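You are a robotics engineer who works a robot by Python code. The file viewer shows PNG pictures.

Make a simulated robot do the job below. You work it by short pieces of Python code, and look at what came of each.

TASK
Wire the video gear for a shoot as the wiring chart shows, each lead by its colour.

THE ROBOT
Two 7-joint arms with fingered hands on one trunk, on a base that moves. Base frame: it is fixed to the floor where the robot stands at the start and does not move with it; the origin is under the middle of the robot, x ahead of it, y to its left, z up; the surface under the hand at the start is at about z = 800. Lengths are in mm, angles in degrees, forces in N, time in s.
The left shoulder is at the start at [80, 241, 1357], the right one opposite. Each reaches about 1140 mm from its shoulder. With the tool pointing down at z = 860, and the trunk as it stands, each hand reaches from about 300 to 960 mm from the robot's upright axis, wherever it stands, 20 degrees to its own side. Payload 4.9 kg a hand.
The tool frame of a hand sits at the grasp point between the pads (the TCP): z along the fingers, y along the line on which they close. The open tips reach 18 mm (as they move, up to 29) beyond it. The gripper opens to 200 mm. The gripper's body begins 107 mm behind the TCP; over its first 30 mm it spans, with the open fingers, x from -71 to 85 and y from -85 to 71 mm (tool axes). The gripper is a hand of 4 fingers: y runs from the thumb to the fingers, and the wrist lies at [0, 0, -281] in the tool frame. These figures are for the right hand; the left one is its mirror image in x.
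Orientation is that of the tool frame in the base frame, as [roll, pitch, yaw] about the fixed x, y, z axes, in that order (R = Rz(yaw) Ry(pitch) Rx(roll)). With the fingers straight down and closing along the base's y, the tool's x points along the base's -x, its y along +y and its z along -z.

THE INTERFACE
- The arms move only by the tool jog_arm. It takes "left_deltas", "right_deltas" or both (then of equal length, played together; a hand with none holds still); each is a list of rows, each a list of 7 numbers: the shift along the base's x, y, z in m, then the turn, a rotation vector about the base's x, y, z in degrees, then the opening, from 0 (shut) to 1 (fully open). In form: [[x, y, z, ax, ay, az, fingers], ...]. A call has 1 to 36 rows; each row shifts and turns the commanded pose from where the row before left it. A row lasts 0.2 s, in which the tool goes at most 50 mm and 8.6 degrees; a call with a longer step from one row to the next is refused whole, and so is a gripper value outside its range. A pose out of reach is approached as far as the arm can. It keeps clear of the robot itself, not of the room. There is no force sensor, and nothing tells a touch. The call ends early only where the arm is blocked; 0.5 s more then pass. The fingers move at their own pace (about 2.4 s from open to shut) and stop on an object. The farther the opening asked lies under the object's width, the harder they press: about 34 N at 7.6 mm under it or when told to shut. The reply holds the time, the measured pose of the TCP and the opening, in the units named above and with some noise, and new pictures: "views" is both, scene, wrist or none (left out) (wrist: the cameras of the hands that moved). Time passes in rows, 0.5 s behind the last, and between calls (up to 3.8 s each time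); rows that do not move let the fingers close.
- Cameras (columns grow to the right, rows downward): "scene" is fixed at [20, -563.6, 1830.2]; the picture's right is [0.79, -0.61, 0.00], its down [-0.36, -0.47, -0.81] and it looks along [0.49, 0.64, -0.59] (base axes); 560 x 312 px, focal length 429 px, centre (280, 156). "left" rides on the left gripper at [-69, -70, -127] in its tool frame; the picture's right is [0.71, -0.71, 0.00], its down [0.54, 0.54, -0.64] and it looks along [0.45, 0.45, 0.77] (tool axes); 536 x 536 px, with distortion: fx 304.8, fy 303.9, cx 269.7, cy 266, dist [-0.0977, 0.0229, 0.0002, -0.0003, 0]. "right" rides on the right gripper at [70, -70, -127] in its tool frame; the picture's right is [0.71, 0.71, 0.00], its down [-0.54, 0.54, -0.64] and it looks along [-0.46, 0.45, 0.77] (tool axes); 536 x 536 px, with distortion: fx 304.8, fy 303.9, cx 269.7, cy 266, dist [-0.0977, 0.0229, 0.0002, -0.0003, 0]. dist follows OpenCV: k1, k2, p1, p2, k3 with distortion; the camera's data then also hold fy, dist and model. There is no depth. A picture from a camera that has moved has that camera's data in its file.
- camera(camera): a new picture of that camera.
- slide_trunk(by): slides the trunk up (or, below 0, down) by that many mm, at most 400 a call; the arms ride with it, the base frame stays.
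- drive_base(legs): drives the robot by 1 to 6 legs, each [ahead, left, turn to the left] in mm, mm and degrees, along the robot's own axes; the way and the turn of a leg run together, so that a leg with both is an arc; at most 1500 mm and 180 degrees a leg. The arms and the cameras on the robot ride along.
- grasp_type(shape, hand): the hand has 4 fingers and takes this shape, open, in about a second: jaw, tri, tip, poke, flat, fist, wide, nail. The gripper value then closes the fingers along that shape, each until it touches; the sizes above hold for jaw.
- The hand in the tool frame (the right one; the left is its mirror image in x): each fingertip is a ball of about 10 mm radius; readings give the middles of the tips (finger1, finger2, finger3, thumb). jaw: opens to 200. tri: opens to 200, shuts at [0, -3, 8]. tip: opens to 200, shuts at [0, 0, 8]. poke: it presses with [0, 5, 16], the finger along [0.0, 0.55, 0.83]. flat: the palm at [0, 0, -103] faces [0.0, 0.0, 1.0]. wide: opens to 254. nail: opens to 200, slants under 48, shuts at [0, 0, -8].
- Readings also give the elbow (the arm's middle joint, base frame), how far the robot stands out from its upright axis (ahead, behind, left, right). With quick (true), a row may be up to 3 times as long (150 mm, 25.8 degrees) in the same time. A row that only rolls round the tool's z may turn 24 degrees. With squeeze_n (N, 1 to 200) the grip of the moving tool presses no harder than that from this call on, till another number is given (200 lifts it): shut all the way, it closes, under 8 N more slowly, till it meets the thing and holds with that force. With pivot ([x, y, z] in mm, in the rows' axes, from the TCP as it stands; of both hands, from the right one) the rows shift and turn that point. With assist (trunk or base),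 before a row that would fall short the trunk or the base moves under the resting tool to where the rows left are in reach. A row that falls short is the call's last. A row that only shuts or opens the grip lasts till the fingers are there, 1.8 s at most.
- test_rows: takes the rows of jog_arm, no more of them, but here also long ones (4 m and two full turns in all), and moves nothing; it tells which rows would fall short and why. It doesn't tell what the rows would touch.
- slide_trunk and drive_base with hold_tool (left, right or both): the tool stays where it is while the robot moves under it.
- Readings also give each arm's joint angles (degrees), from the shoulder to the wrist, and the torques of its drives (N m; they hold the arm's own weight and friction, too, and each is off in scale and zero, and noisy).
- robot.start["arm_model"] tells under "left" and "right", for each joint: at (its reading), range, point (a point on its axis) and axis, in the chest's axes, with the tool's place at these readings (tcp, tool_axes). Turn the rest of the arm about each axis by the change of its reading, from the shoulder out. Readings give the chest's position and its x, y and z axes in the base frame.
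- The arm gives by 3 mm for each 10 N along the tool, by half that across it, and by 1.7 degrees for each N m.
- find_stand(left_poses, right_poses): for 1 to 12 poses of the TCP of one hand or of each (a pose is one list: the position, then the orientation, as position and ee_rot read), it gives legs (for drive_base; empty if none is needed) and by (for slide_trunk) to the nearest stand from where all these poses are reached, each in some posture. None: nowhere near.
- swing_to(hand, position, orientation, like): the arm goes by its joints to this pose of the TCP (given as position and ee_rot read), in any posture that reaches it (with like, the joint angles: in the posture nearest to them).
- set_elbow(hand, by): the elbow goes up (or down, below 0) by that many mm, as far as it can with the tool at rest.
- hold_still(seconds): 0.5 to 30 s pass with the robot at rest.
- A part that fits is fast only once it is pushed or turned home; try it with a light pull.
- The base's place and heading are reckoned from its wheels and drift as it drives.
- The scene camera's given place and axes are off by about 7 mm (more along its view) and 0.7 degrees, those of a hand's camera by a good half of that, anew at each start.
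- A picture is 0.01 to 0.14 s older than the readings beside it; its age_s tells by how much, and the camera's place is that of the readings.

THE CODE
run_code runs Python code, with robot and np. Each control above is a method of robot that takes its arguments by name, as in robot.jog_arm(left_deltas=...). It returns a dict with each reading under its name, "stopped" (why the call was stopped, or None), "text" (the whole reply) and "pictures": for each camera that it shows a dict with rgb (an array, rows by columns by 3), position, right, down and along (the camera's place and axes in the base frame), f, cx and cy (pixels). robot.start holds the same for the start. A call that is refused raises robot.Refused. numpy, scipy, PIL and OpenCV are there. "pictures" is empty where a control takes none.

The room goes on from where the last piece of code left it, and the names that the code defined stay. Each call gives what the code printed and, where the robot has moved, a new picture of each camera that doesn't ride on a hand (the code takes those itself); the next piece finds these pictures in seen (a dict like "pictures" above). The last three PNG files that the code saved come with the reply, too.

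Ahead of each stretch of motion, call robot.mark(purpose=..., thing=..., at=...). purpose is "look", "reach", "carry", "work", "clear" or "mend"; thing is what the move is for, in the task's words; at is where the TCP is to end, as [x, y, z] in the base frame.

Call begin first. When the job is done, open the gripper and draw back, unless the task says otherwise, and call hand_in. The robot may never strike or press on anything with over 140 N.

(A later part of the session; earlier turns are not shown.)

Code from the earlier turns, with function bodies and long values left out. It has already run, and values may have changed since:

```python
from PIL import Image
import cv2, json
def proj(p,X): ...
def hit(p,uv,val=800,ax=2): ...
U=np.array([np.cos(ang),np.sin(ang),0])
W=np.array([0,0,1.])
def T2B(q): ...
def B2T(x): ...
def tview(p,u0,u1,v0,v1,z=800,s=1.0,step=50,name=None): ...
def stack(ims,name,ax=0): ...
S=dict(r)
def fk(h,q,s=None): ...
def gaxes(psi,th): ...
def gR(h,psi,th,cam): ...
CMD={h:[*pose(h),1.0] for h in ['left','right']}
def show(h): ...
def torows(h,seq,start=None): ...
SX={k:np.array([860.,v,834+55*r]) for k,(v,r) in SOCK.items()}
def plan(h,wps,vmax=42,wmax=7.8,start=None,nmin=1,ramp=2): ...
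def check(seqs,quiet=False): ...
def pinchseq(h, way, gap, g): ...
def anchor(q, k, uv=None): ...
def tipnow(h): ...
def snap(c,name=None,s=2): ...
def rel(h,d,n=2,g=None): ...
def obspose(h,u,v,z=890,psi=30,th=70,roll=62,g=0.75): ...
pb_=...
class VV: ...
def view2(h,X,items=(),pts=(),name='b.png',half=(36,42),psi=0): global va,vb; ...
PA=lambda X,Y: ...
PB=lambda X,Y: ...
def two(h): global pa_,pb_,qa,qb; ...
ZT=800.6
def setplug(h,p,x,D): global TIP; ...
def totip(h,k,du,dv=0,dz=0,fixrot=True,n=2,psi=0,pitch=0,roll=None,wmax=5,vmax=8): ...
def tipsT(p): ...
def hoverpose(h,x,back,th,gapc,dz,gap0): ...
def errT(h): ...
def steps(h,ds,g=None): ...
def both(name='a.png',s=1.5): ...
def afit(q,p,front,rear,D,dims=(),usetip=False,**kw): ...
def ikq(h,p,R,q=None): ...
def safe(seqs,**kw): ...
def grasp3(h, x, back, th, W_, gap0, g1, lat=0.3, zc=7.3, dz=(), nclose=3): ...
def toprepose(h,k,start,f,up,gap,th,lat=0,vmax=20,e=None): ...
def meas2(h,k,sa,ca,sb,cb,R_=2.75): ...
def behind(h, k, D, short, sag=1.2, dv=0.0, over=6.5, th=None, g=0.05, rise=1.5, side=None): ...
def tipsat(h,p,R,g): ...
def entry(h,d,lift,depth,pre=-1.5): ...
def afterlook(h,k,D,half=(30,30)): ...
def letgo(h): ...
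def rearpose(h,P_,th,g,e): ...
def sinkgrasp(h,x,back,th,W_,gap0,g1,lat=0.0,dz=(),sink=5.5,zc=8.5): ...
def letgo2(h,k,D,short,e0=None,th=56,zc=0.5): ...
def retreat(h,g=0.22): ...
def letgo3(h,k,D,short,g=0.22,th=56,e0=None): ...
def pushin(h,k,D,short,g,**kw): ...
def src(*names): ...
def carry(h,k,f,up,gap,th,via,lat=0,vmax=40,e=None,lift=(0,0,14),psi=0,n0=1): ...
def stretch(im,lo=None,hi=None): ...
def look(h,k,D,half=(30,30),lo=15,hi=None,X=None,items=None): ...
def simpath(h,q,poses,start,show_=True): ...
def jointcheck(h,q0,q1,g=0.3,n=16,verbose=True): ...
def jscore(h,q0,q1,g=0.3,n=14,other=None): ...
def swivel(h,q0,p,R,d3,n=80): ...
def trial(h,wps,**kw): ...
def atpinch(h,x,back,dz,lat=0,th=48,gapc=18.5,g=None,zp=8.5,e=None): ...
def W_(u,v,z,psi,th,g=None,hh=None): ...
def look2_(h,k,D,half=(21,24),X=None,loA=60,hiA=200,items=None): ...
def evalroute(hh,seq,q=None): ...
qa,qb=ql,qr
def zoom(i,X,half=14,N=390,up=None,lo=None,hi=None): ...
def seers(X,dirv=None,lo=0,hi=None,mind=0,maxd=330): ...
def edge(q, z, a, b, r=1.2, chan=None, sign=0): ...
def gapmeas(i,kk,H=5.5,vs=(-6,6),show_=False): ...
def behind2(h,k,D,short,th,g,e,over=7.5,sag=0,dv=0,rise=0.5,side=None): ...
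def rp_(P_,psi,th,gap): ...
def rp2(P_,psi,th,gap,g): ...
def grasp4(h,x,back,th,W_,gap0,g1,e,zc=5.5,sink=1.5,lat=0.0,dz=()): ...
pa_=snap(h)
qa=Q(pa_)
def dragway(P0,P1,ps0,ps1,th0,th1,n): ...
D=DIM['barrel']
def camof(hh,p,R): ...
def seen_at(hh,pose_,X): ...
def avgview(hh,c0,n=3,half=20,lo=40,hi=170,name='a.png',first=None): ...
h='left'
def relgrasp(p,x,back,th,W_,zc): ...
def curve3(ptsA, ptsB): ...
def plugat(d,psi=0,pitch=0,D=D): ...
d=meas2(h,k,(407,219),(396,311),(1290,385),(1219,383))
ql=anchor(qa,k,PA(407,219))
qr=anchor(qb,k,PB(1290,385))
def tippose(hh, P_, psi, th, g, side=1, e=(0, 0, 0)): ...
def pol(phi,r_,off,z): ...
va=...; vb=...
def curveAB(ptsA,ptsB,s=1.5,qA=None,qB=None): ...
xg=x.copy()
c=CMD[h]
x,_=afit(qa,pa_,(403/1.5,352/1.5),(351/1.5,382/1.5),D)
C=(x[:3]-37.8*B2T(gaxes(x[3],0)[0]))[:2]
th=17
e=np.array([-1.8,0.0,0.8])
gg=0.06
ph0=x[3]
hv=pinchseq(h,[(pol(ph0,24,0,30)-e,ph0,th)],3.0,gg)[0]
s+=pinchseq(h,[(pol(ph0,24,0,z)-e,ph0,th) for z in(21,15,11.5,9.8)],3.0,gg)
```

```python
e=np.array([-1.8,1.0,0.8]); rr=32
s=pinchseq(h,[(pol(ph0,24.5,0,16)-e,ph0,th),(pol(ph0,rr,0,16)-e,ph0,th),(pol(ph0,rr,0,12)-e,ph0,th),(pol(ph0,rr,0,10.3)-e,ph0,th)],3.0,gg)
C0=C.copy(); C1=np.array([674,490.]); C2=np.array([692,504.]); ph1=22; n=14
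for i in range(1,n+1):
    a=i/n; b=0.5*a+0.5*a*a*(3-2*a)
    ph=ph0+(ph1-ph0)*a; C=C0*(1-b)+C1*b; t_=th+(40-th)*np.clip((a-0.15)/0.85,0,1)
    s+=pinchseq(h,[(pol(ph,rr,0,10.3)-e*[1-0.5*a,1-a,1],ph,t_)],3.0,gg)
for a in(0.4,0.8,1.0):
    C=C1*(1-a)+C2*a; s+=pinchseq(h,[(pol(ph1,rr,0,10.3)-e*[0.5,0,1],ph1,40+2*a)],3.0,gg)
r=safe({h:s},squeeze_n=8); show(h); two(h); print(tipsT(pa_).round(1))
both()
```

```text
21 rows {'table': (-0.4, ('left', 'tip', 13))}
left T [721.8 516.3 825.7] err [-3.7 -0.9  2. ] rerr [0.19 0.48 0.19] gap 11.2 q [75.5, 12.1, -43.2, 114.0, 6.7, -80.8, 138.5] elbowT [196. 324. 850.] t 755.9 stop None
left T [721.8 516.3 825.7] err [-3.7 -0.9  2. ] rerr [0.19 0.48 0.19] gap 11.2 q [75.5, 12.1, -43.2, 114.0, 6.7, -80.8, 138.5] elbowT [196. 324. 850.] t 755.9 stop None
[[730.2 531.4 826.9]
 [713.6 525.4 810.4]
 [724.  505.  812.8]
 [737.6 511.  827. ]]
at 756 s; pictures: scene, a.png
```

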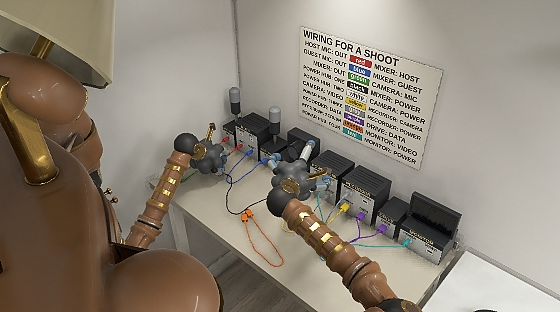

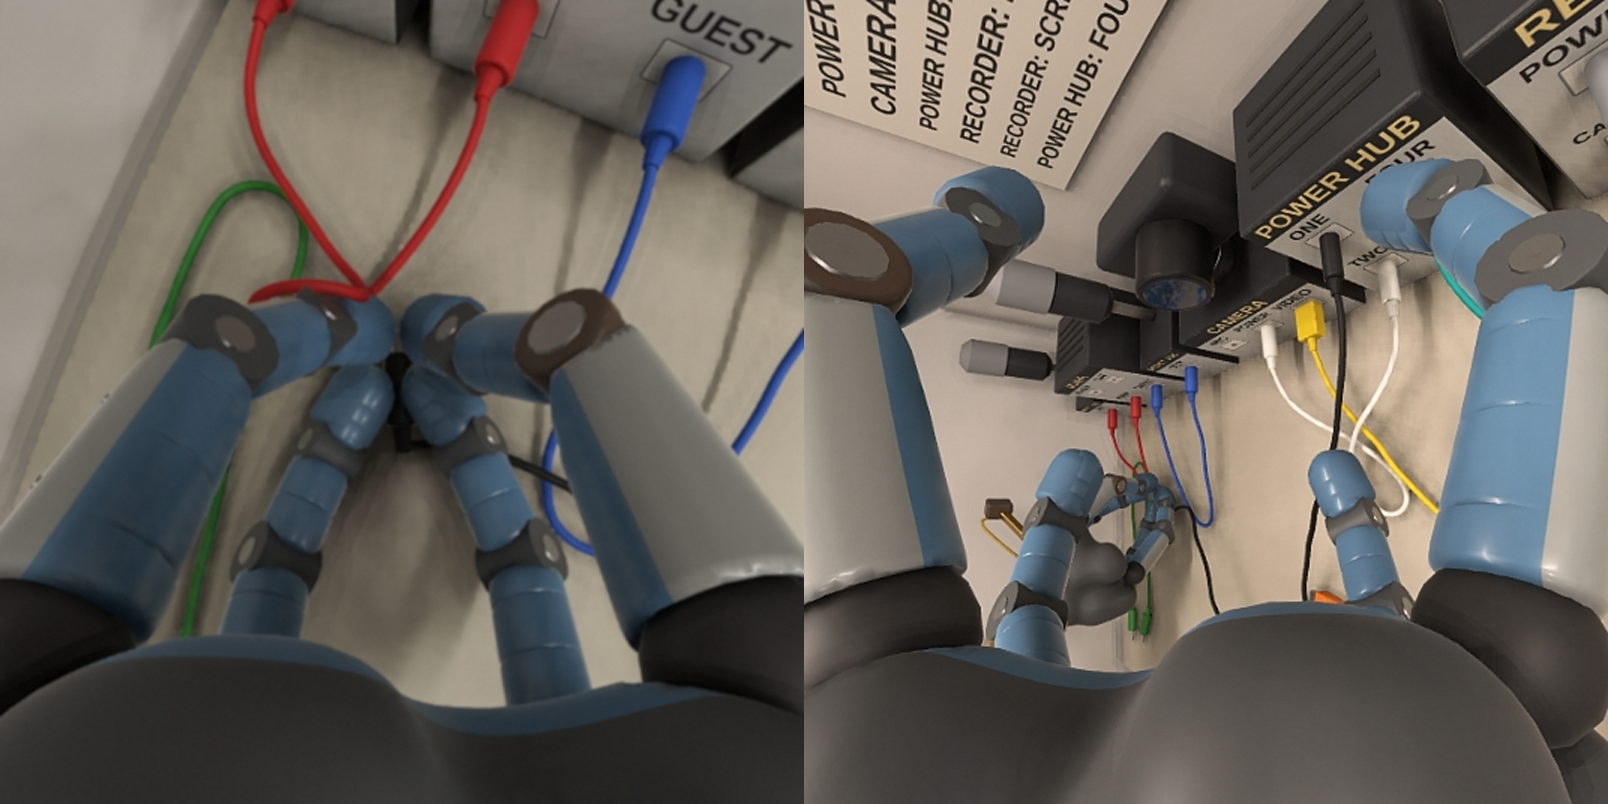

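```python
C=np.array([697,506.])
for ph in(50,65,80,95):
    s=pinchseq(h,[(pol(p_,24,0,10.3),p_,42) for p_ in np.linspace(22,ph,int((ph-22)/6)+2)[1:]],3.0,gg)
    r=evalroute(h,s); b=check({h:s},quiet=True)
    print(ph,r[:3],r[3][-1].round(),B2T(fk(h,r[3][-1])[2][3]).round(),b['arms'],b['table'],robot.test_rows(left_deltas=torows(h,s))['text'][:260].split('\n')[0])
a=tview(qa,600,820,380,620,805,3.2,20); b=tview(qb,600,820,380,620,805,3.2,20); stack([a,b],'b.png',1)
```

```text
50 (np.float64(0.0), 163, 1) [ 66.  15. -44. 110. -15. -88. 171.] [222. 327. 857.] (162.5, ('wrist', 'dip', 4)) (0.4, ('left', 'tip', 0)) every row is in reach
65 (np.float64(0.2), 127, 1) [  3.  16.  25. 106. -35. -87. 171.] [277. 224. 861.] (127.0, ('wrist', 'dip', 7)) (0.4, ('left', 'tip', 0)) every row is in reach
80 (np.float64(0.0), 89, 0) [-26.  34.  68. 100. -59. -76. 172.] [356.  99. 921.] (89.4, ('fore', 'mid', 9)) (0.4, ('left', 'tip', 0)) every row is in reach
95 (np.float64(60.0), -57, 0) [ -30.   82.  113.   96. -102.  -34.  172.] [ 483.  -27. 1207.] (-56.5, ('elbow', 'wrist', 11)) (0.4, ('left', 'tip', 0)) left hand would fall short: row 13 (row 13: joint 7 at its end (1 is at the shoulder); short by 3.0 mm and 6.0 degrees; another posture of the arm reaches the last pose; with assist the robot looks for a place from which the rows are in reach)
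at 756 s; pictures: scene, b.png
```

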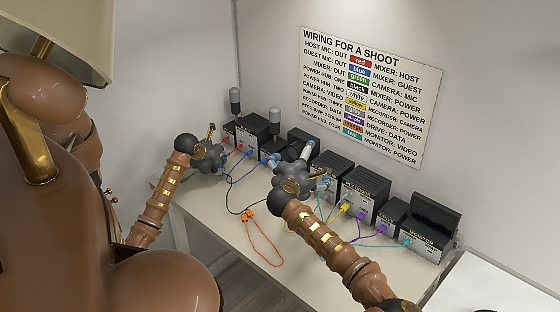

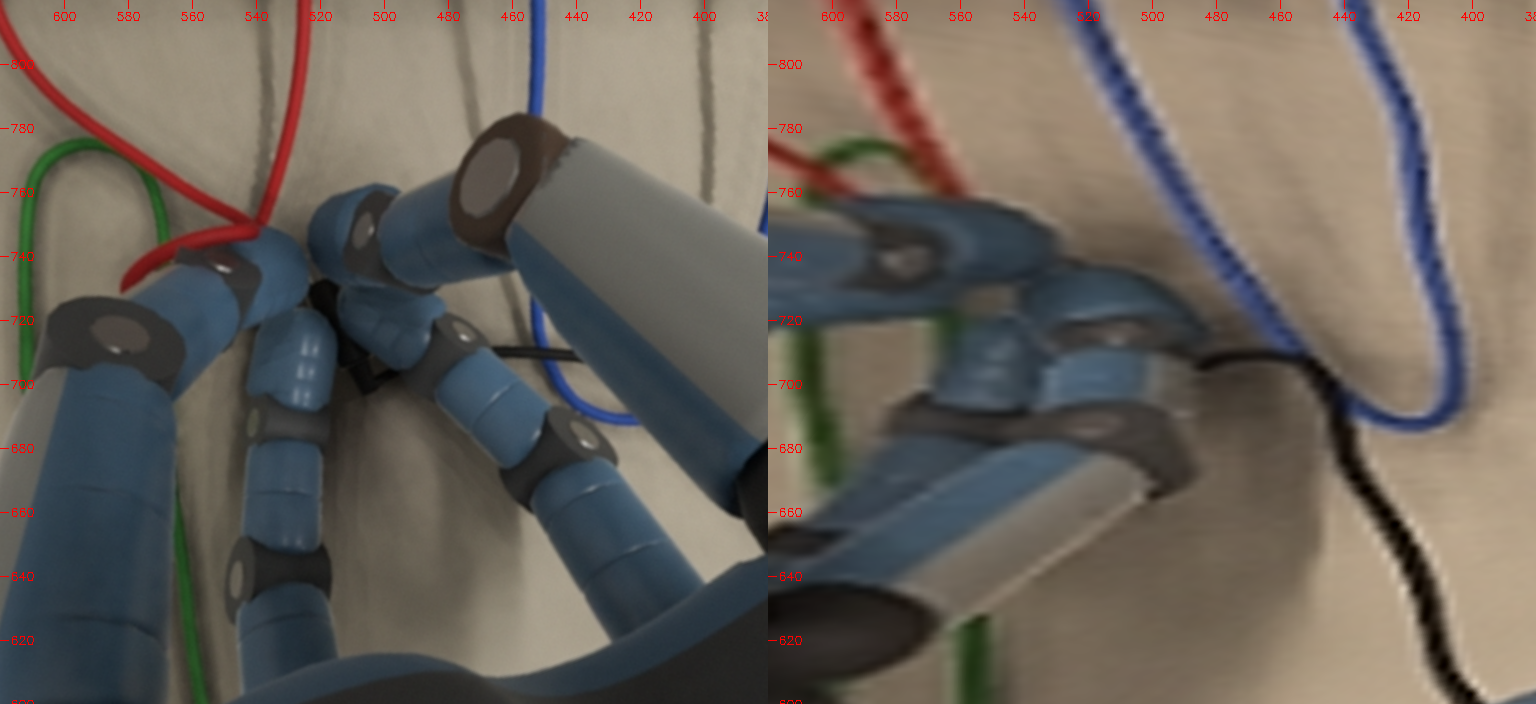

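```python
f_,l_,z_,s_=gaxes(22,42); Pc=B2T(CMD[h][0]+8*z_-11.5*s_); print(Pc)
P1=np.array([704,512,Pc[2]+0.3]); s=[]; n=9
for i in range(1,n+1):
    a=i/n; ph=22+(62-22)*np.clip((a-0.2)/0.8,0,1); t_=42-20*min(1,a/0.35)
    b=np.clip((a-0.2)/0.8,0,1)
    s+=pinchseq(h,[(Pc*(1-b)+P1*b,ph,t_)],3.0,gg)
r=safe({h:s},squeeze_n=8); show(h); two(h); print(tipsT(pa_).round(1))
both()
```

```text
[722.56988335 515.98741099 810.1       ]
9 rows {'table': (-0.4, ('left', 'tip', 1))}
left T [707.1 518.8 825.7] err [-0.5  0.   3.6] rerr [-0.13 -0.1   0.02] gap 11.5 q [37.6, 22.7, -8.9, 102.8, -11.8, -108.2, 172.6] elbowT [307. 317. 885.] t 758.3 stop None
left T [707.1 518.8 825.7] err [-0.5  0.   3.6] rerr [-0.13 -0.1   0.02] gap 11.5 q [37.6, 22.7, -8.9, 102.8, -11.8, -108.2, 172.6] elbowT [307. 317. 885.] t 758.3 stop None
[[703.7 535.4 822.2]
 [694.7 518.3 815.4]
 [712.1 505.2 812.3]
 [722.5 524.6 822.7]]
at 758 s; pictures: scene, a.png
```

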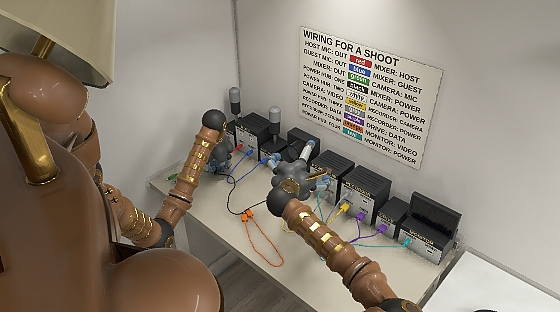

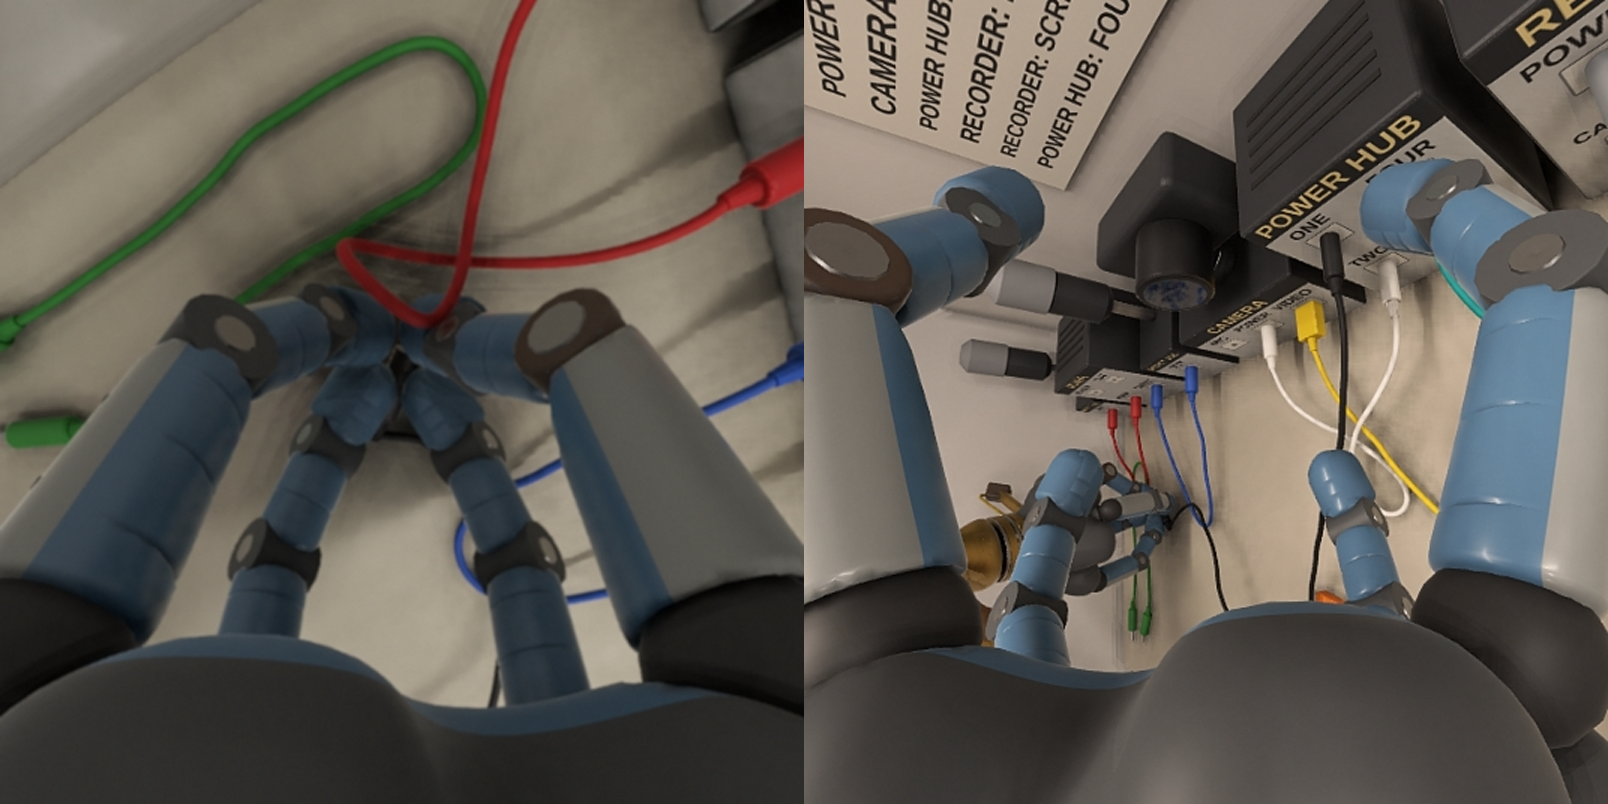

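```python
c=CMD[h]
s=[(c[0]+W*5,c[1],0.1),(c[0]+T2B([-4,-5,16]),c[1],0.2)]
s+=plan(h,[W_(680,470,885,30,38,0.35)],start=s[-1],vmax=25)
robot.mark(purpose='mend',thing='cord of the black plug',at=[float(a) for a in s[-1][0]])
r=safe({h:s},squeeze_n=8); show(h); two(h)
both()
```

```text
8 rows {'table': (3.8, ('left', 'tip', 0))}
left T [678.3 470.9 886.1] err [-1.7  0.9  1.1] rerr [0.03 0.28 0.28] gap 70.2 q [34.3, 9.4, -3.4, 125.6, -5.3, -97.2, 141.7] elbowT [223. 267. 847.] t 760.5 stop None
left T [678.3 470.9 886.1] err [-1.7  0.9  1.1] rerr [0.03 0.28 0.28] gap 70.2 q [34.3, 9.4, -3.4, 125.6, -5.3, -97.2, 141.7] elbowT [223. 267. 847.] t 760.5 stop None
at 760 s; pictures: scene, a.png
```

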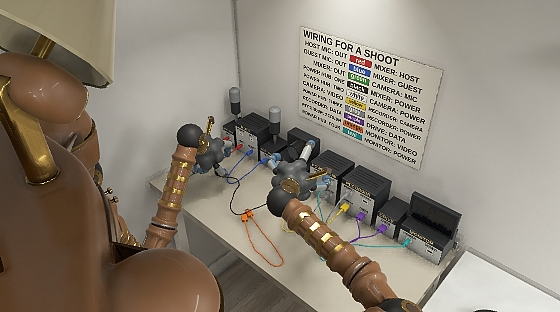

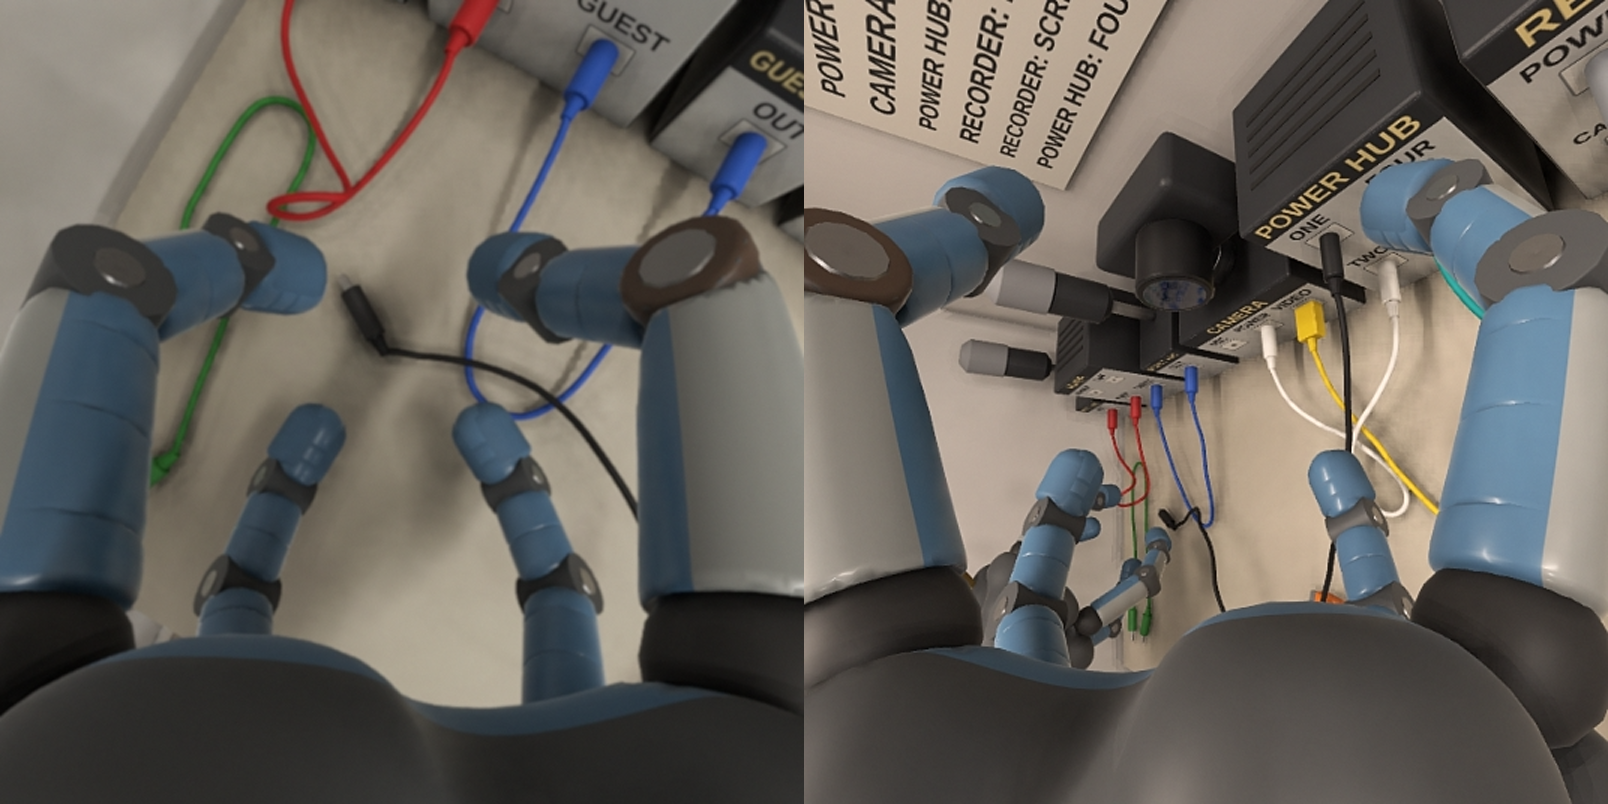

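```python
two(h)
x,_=afit(qa,pa_,(350/1.5,291/1.5),(376/1.5,336/1.5),D)
cv_=curveAB([(386,351),(420,355),(465,361),(520,380),(560,405),(600,455),(635,515)],[(1176,527),(1186,518),(1196,510),(1201,525),(1211,545),(1216,575),(1222,610)])
view2(h,T2B(x[:3])-20*gaxes(x[3],0)[0],items=[(x,D)],psi=x[3],half=(60,60))
```

```text
[704.7 515.7 806.4  59.2   0.    0. ] {} 0.34
(386, 351) [688.3 486.5 766.5] 0.01
(420, 355) [695.5 467.7 781.2] 0.0
(465, 361) [703.5 445.6 800. ] 0.0
(520, 380) [707.5 418.8 816.2] 2.2
(560, 405) [705.4 399.  828.5] 1.14
(600, 455) [692.7 381.9 854.9] 0.03
(635, 515) [678.4 350.4 847.6] 0.06
at 760 s; pictures: b.png
```

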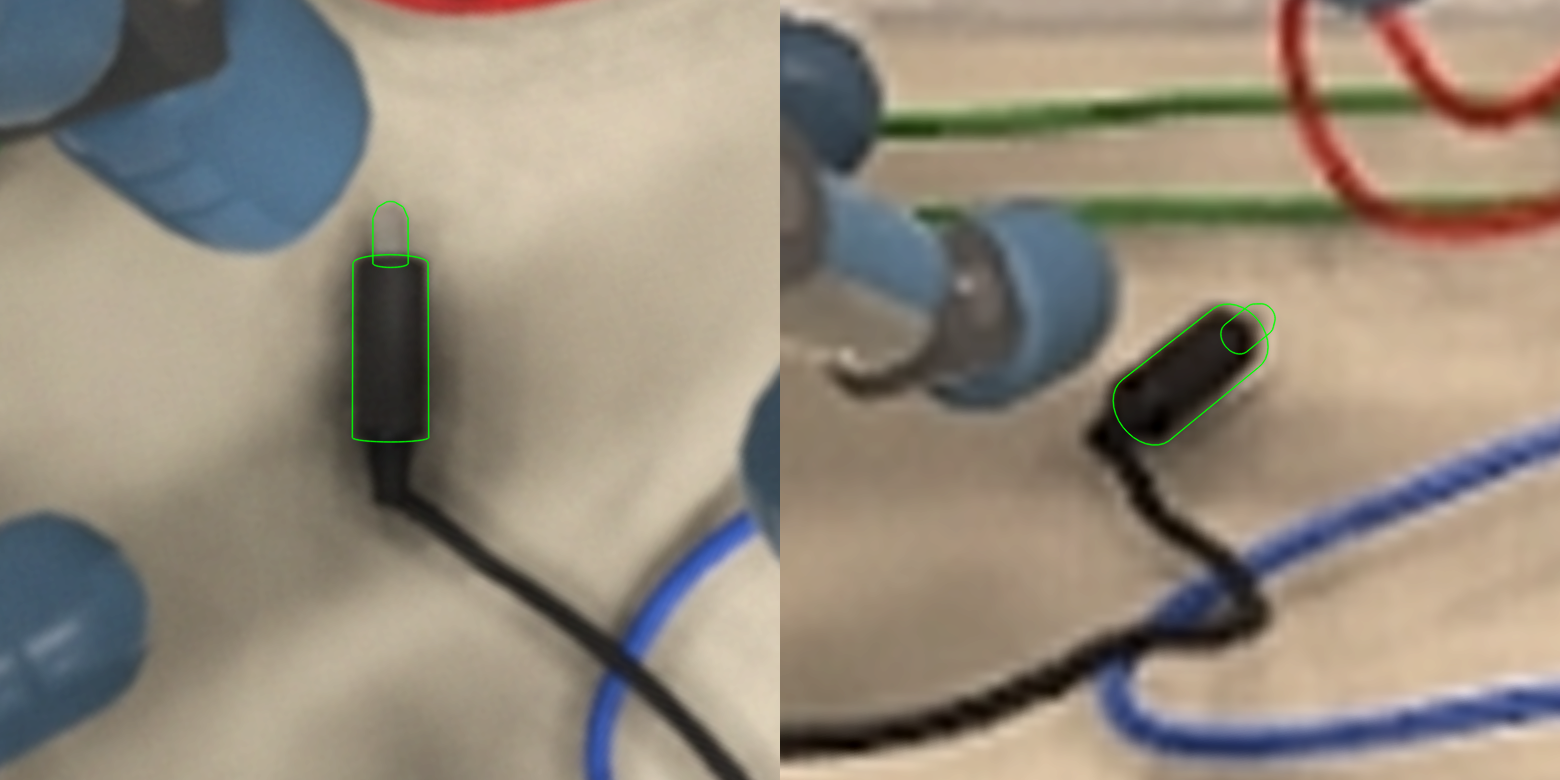

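```python
e=np.array([-0.8,0.0,1.0])
sg=grasp4(h,x,23.0,42,11.7,17,0.035,e=e,dz=(24,14,6))
s=plan(h,[sg[0]],vmax=22,wmax=6)+sg[1:3]
robot.mark(purpose='reach',thing='black plug for the mixer POWER socket',at=[float(a) for a in sg[-1][0]])
r=safe({h:s},squeeze_n=20); show(h)
two(h); x2,_=afit(qa,pa_,proj(qa,T2B(x[:3])),proj(qa,T2B(x[:3])-27*gaxes(x[3],0)[0]),D)
dd=relgrasp(pa_,x2,23.0,42,11.7,5.5)
print(tipsT(pa_).round(1))
view2(h,T2B(x2[:3])-20*gaxes(x[3],0)[0],items=[(x2,D)],psi=x[3],half=(42,50))
```

```text
8 rows {'table': (-1.3, ('left', 'tip', 7))}
left T [696.5 501.5 828.6] err [-0.5  0.1  0.9] rerr [-0.16  0.01  0.23] gap 33.8 q [28.0, 10.5, -4.9, 112.7, -28.0, -91.2, 172.8] elbowT [236. 259. 848.] t 762.6 stop None
left T [696.5 501.5 828.6] err [-0.5  0.1  0.9] rerr [-0.16  0.01  0.23] gap 33.8 q [28.0, 10.5, -4.9, 112.7, -28.0, -91.2, 172.8] elbowT [236. 259. 848.] t 762.6 stop None
[704.9 515.5 806.4  59.    0.    0. ] {} 0.1
needed shift T [-0.2 -0.1 -5.9] fwd -0.2 left 0.1
[[690.1 527.  834.7]
 [677.4 502.7 811.6]
 [707.8 485.7 811.1]
 [721.7 508.  835. ]]
at 763 s; pictures: scene, b.png
```

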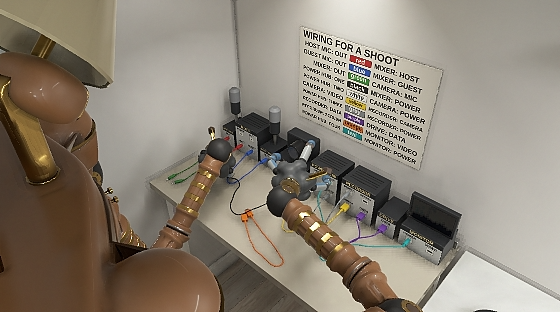

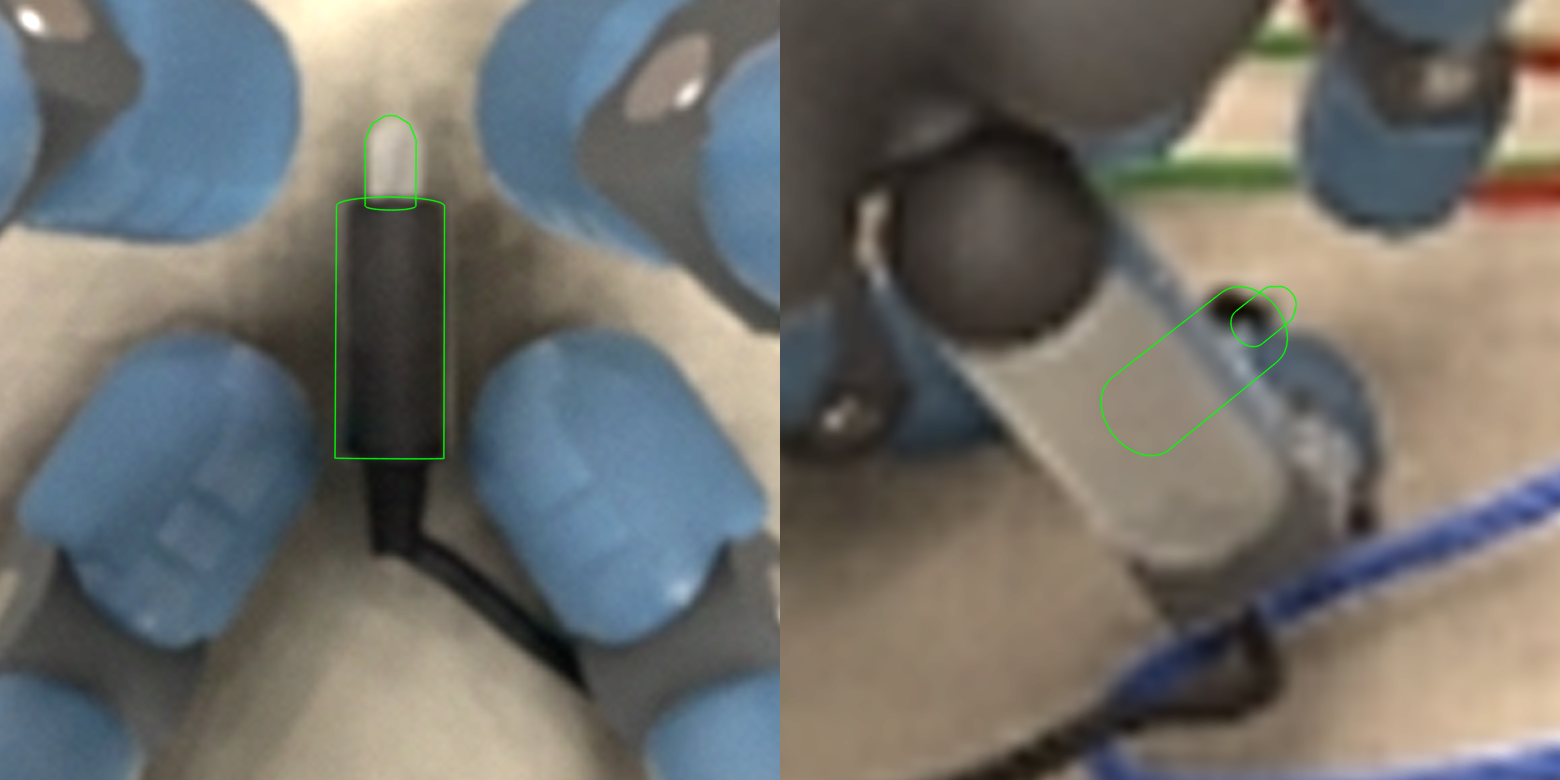

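```python
dd=np.array([0.1,0.1,-6.3]); g0=CMD[h][2]
s=steps(h,[dd*[1,1,0.55],dd*[1,1,0.9]],g=g0)+steps(h,[dd+[0,0,-0.5],dd+[0,0,-1.1],dd+[0,0,-1.2],dd+[0,0,-1.3]],g=0.035)
r=safe({h:s},squeeze_n=20); show(h); print(S['left_fingertips'])
two(h); print(tipsT(pa_).round(1))
view2(h,T2B(x2[:3])-20*gaxes(x[3],0)[0],items=[(x2,D)],psi=x[3],half=(42,50))
```

```text
6 rows {'table': (-6.9, ('left', 'tip', 1))}
left T [695.2 502.2 819.8] err [-1.9  0.7 -0.3] rerr [-0.19  0.1   0.17] gap 16.1 q [24.7, 10.0, -1.3, 112.0, -28.3, -89.9, 172.7] elbowT [235. 256. 848.] t 764.2 stop None
left T [695.2 502.2 819.8] err [-1.9  0.7 -0.3] rerr [-0.19  0.1   0.17] gap 16.1 q [24.7, 10.0, -1.3, 112.0, -28.3, -89.9, 172.7] elbowT [235. 256. 848.] t 764.2 stop None
[[-8.1, -0.1, 2.5], [-4.6, 13.1, 5.0], [12.2, -4.2, 4.8], [0.3, -11.8, 5.0]]
[[693.4 510.2 821.8]
 [683.9 507.6 812.1]
 [704.7 495.4 812.5]
 [707.4 505.9 821.5]]
at 764 s; pictures: scene, b.png
```

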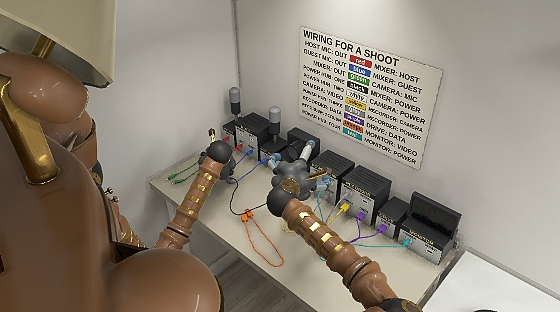

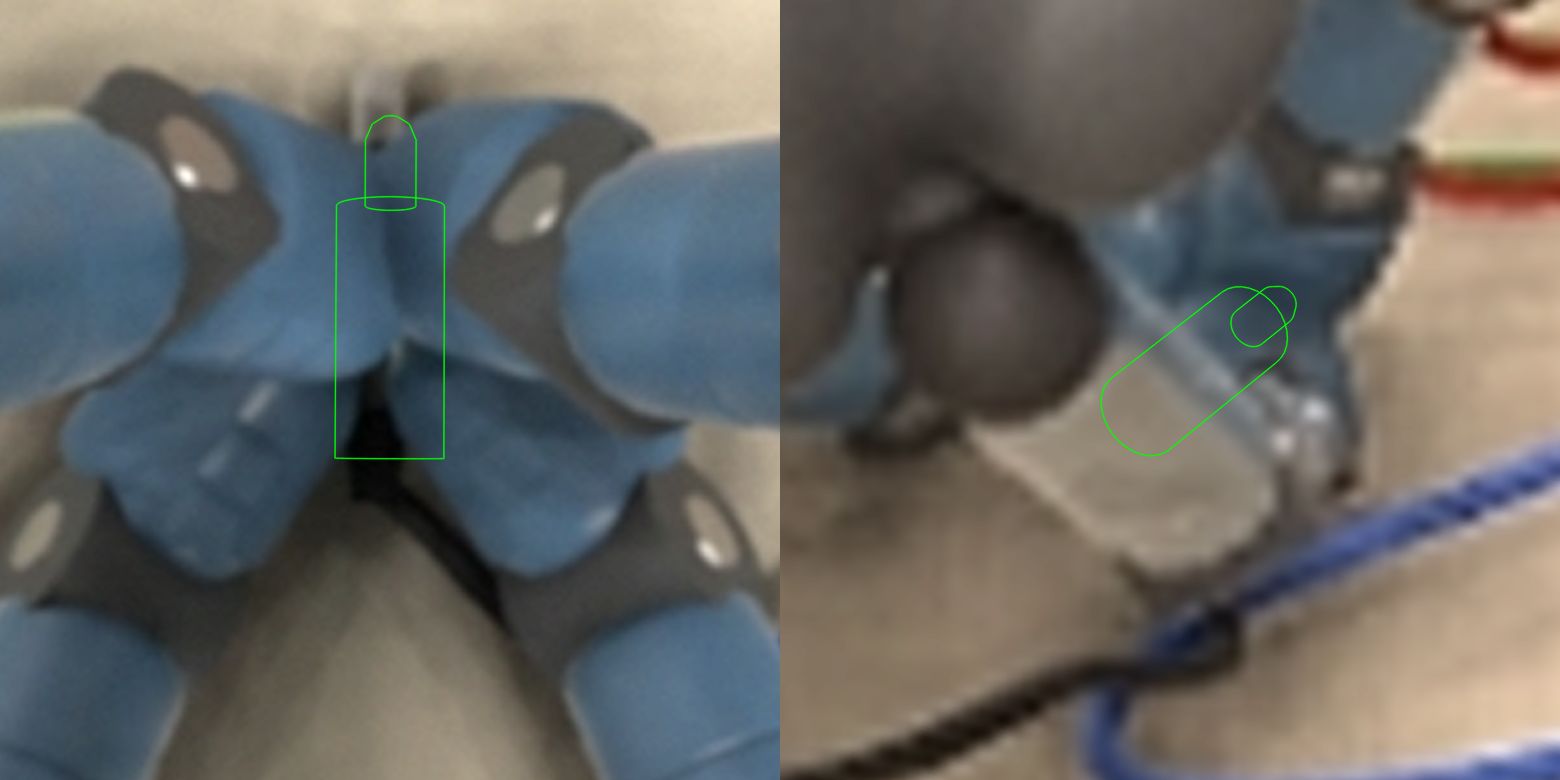

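```python
k='mx_power'
e=np.array([-0.8,0.5,0.0]); R=gR(h,0,40,'top')
p=T2B(SX[k]+[-5-31,0,11.5]-e)
sL=rel(h,(0,0,10),n=1)
sL+=plan(h,[W_(697,500,862,46,42),W_(725,508,900,22,41),W_(775,521,912,3,40),(p-U*12+W*2,R,None)],start=sL[-1],vmax=26,wmax=6)
sL+=[(p-U*4+W*0.5,R,sL[-1][2]),(p,R,sL[-1][2])]
oR=obspose('right',775,356,945,g=0.72)
sR=plan('right',[obspose('right',750,260,985,g=0.72),oR],vmax=32)
sR=[CMD['right']]*(len(sL)+1-len(sR))+sR
robot.mark(purpose='carry',thing='black plug to the mixer POWER socket',at=[float(a) for a in p])
r=safe({'left':sL,'right':sR},squeeze_n=20); show('left'); show('right')
look(h,k,D,half=(24,28),X=T2B(SX[k]+[-14,0,0]),items=[]); both()
```

```text
16 rows {'table': (7.1, ('left', 'tip', 0))}
left T [815.  525.2 907.3] err [-4.   1.1  0.6] rerr [-0.01  0.21  0.34] gap 16.0 q [36.4, 27.4, 4.7, 101.1, 17.2, -92.8, 110.3] elbowT [334. 337. 903.] t 768.4 stop None
right T [775.9 355.6 944.5] err [ 0.9 -0.4 -0.5] rerr [-0.08 -0.18 -0.17] gap 143.5 q [-14.4, 63.5, -86.3, 75.6, -3.9, -51.6, -85.0] elbowT [ 434. -178. 1085.] t 768.4 stop None
left T [815.  525.2 907.3] err [-4.   1.1  0.6] rerr [-0.01  0.21  0.34] gap 16.0 q [36.4, 27.4, 4.7, 101.1, 17.2, -92.8, 110.3] elbowT [334. 337. 903.] t 768.4 stop None
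right T [775.9 355.6 944.5] err [ 0.9 -0.4 -0.5] rerr [-0.08 -0.18 -0.17] gap 143.5 q [-14.4, 63.5, -86.3, 75.6, -3.9, -51.6, -85.0] elbowT [ 434. -178. 1085.] t 768.4 stop None
[[-8.1, -0.1, 2.5], [-4.6, 13.1, 5.0], [12.2, -4.2, 4.8], [0.3, -11.8, 5.0]]
[[821.0, 530.9, 909.1], [813.5, 537.8, 899.6], [813.8, 513.6, 900.0], [824.5, 516.7, 908.7]]
at 769 s; pictures: scene, b.png, a.png
```

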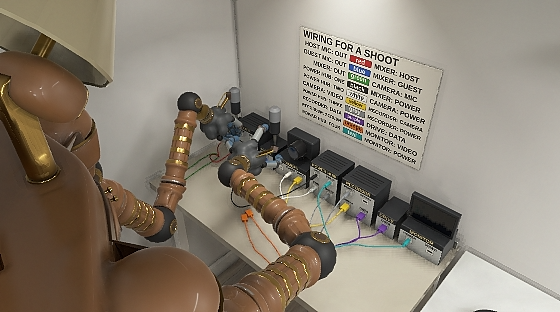

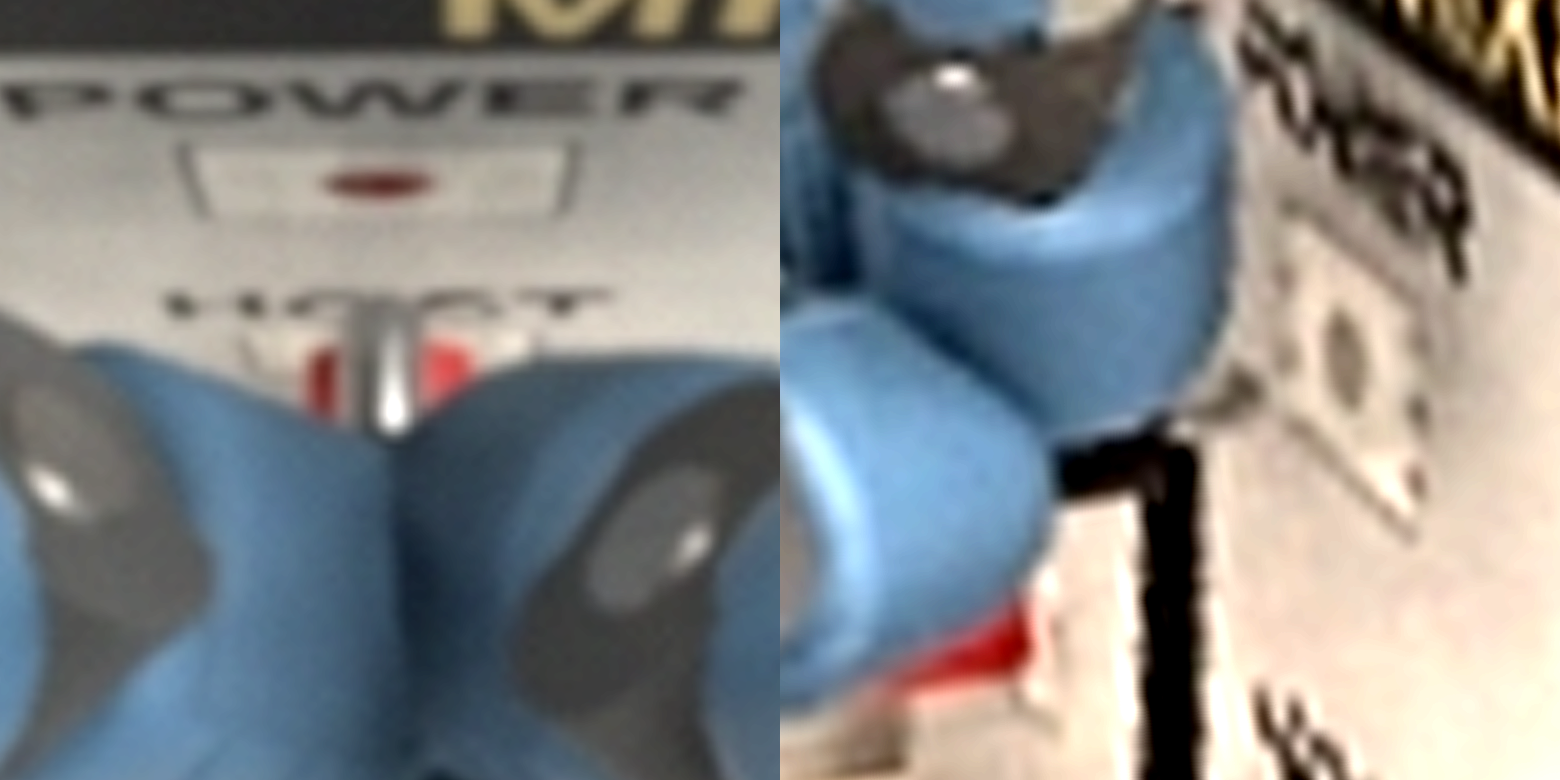

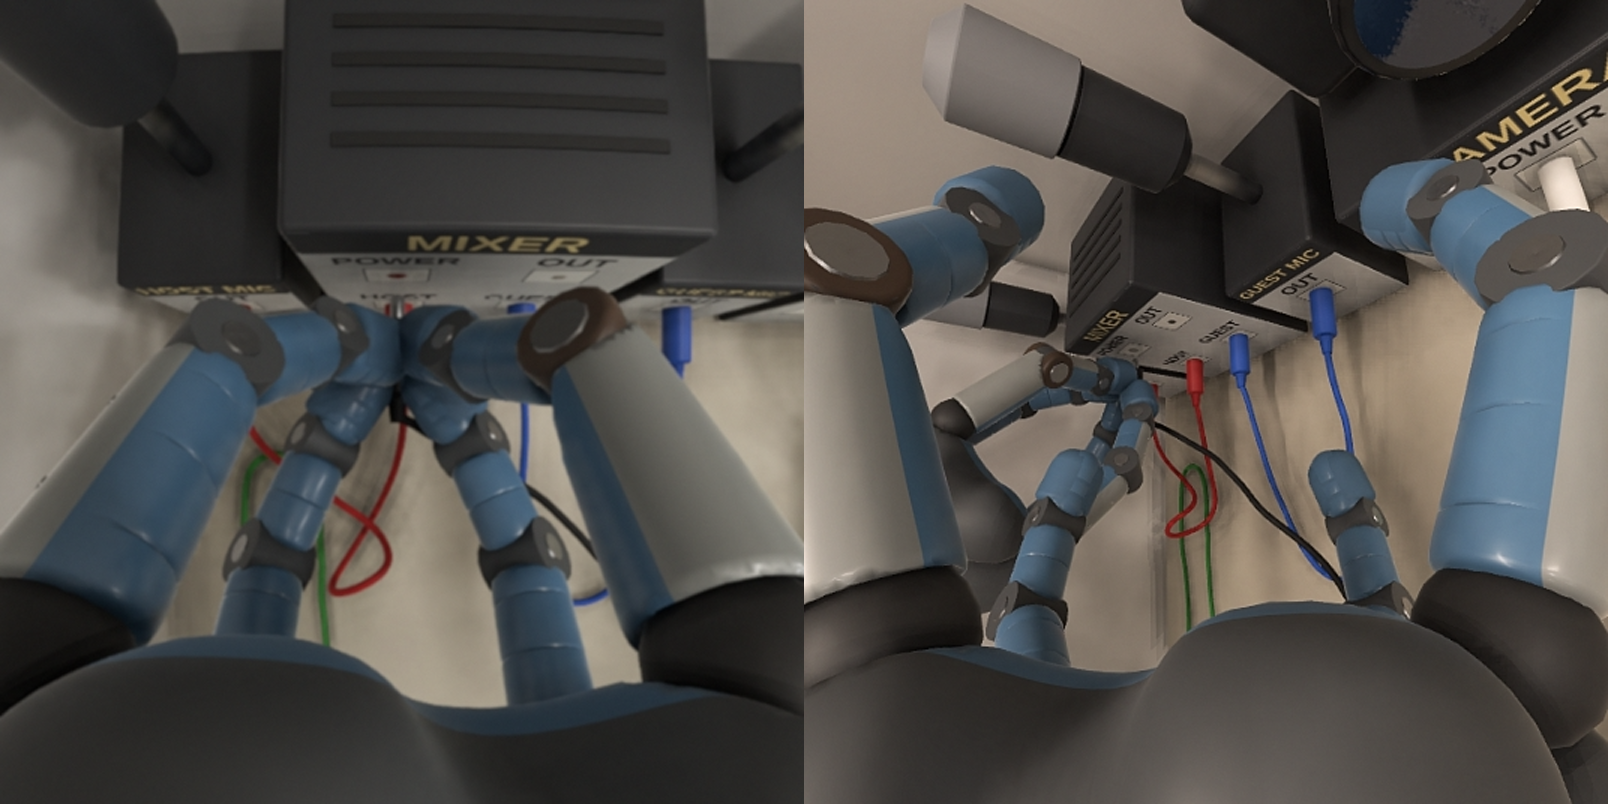

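```python
def measview(sa,ca,sb,cb,R_=2.75,pitches=(0,7),half=(36,26),D_=None,n=2):
    global ql,qr,va,vb,d
    D_=D_ or D
    d=meas2(h,k,sa,ca,sb,cb,R_=R_)
    ql=anchor(qa,k,PA(*sa)); qr=anchor(qb,k,PB(*sb))
    o='right' if h=='left' else 'left'
    if n: qr['rgb']=np.mean([snap(o)['rgb'].astype(float) for _ in range(n)]+[pb_['rgb'].astype(float)],0).astype(np.uint8)
    its=[(plugat(d,0,p_,D_),D_) for p_ in pitches]
    va2=VV(ql,T2B(SX[k]+[-26,0,0]+[d[0]*0.5,0,0]),half[0],up=gaxes(0,0)[0]); vb2=VV(qr,T2B(SX[k]+[-12,0,-2]+[d[0]*0.5,0,0]),half[1])
    g=vb2.img(gain=False)
    stack([va2.img(its[:1]),stretch(vb2.img(its,gain=False),15,np.percentile(g,85)*1.15)],'a.png',1)
try:
    measview((380,184),(386,338),(1347,362),(1223,374))
except Exception as ex: print(ex)
```

```text
anchor mx_power [ 1.14 -1.63] 1.0
anchor mx_power [ 0.15 -0.2 ] 1.0
tip-socket [-7.15 -0.4   0.65] [array([ 0. , -0.1]), array([0. , 0.1])] tip-tcp [ 32.   -1.  -11.4]
anchor mx_power [ 1.14 -1.63] 1.0
anchor mx_power [ 0.15 -0.2 ] 1.0
at 771 s; pictures: a.png
```

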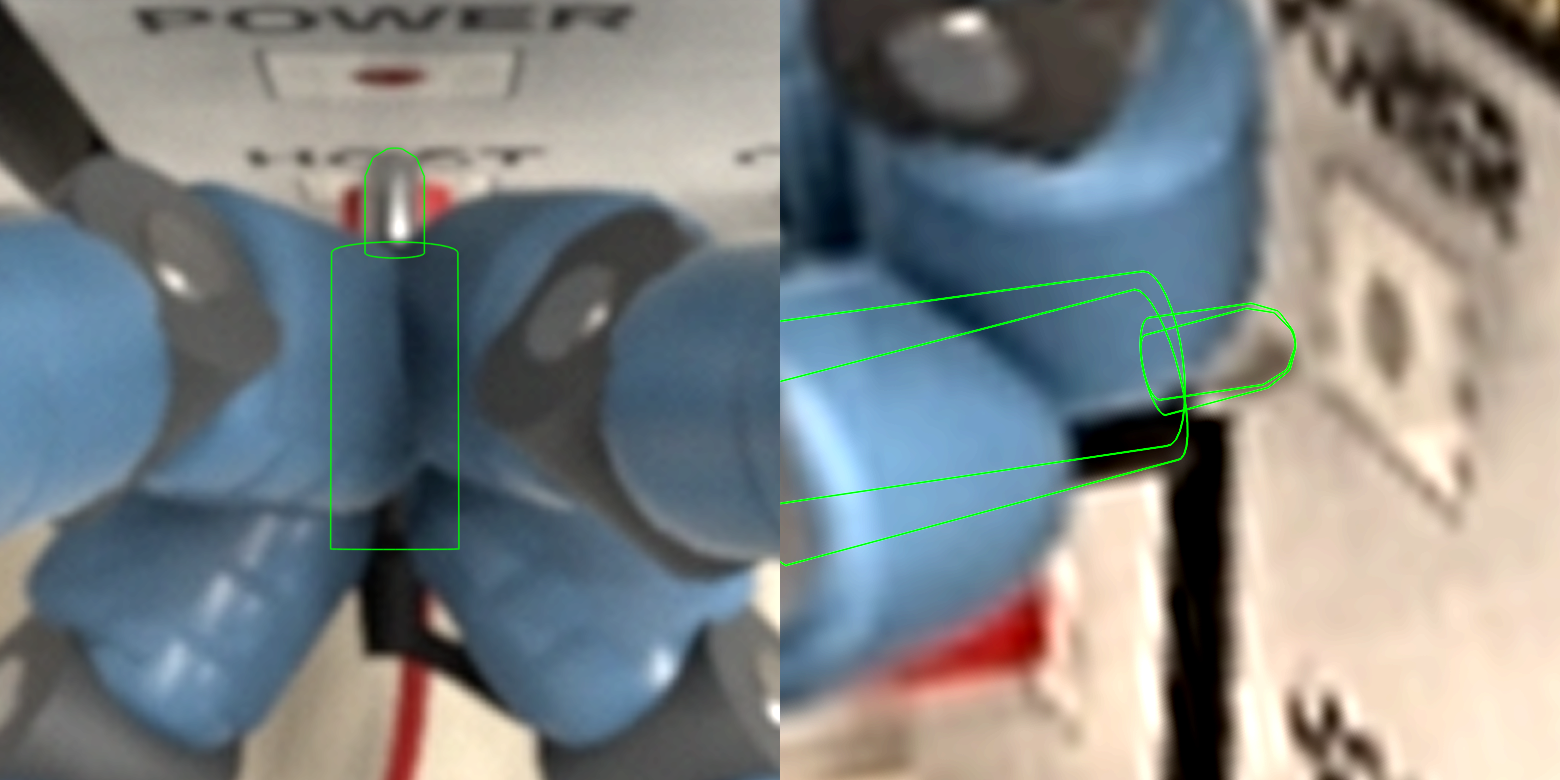

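```python
robot.mark(purpose='carry',thing='black lead plug to mixer power',at=T2B([821,525,907]).round().tolist())
setplug(h,pa_,plugat(d,-1,5),D)
print(tipnow(h).round(1))
s=totip(h,k,-1.6,0,0,psi=0,pitch=3,n=3)
print([B2T(a[0]).round(1) for a in s], B2T(CMD[h][0]).round(1))
r=safe({h:s})
look(h,k,D,half=(20,22),X=T2B(SX[k]+[-8,0,0]),items=[])
print(errT(h))
```

```text
[847.  524.2 895.9  -1.    5.   -0. ]
[array([821. , 524.1, 906.9]), array([822.9, 524. , 907. ]), array([824.9, 524. , 907.2])] [819.  524.1 906.7]
3 rows {'dev': (6.5, ('left', 'mixer', 'tip', 2))}
left T [822.4 525.3 908.2] err [-2.5  1.3  1. ] rerr [-0.08  0.28  0.33] gap 16.0 q [35.9, 29.0, 4.3, 99.3, 15.4, -94.0, 111.7] elbowT [346. 338. 911.] t 771.9 stop None
[[-8.1, -0.1, 2.5], [-4.6, 13.1, 5.0], [12.2, -4.2, 4.8], [0.3, -11.8, 5.0]]
[[828.4, 531.1, 909.8], [820.4, 537.8, 900.6], [821.1, 513.6, 901.0], [832.1, 517.0, 909.2]]
[-2.51867495  1.30167029  1.01033103]
at 772 s; pictures: scene, b.png
```

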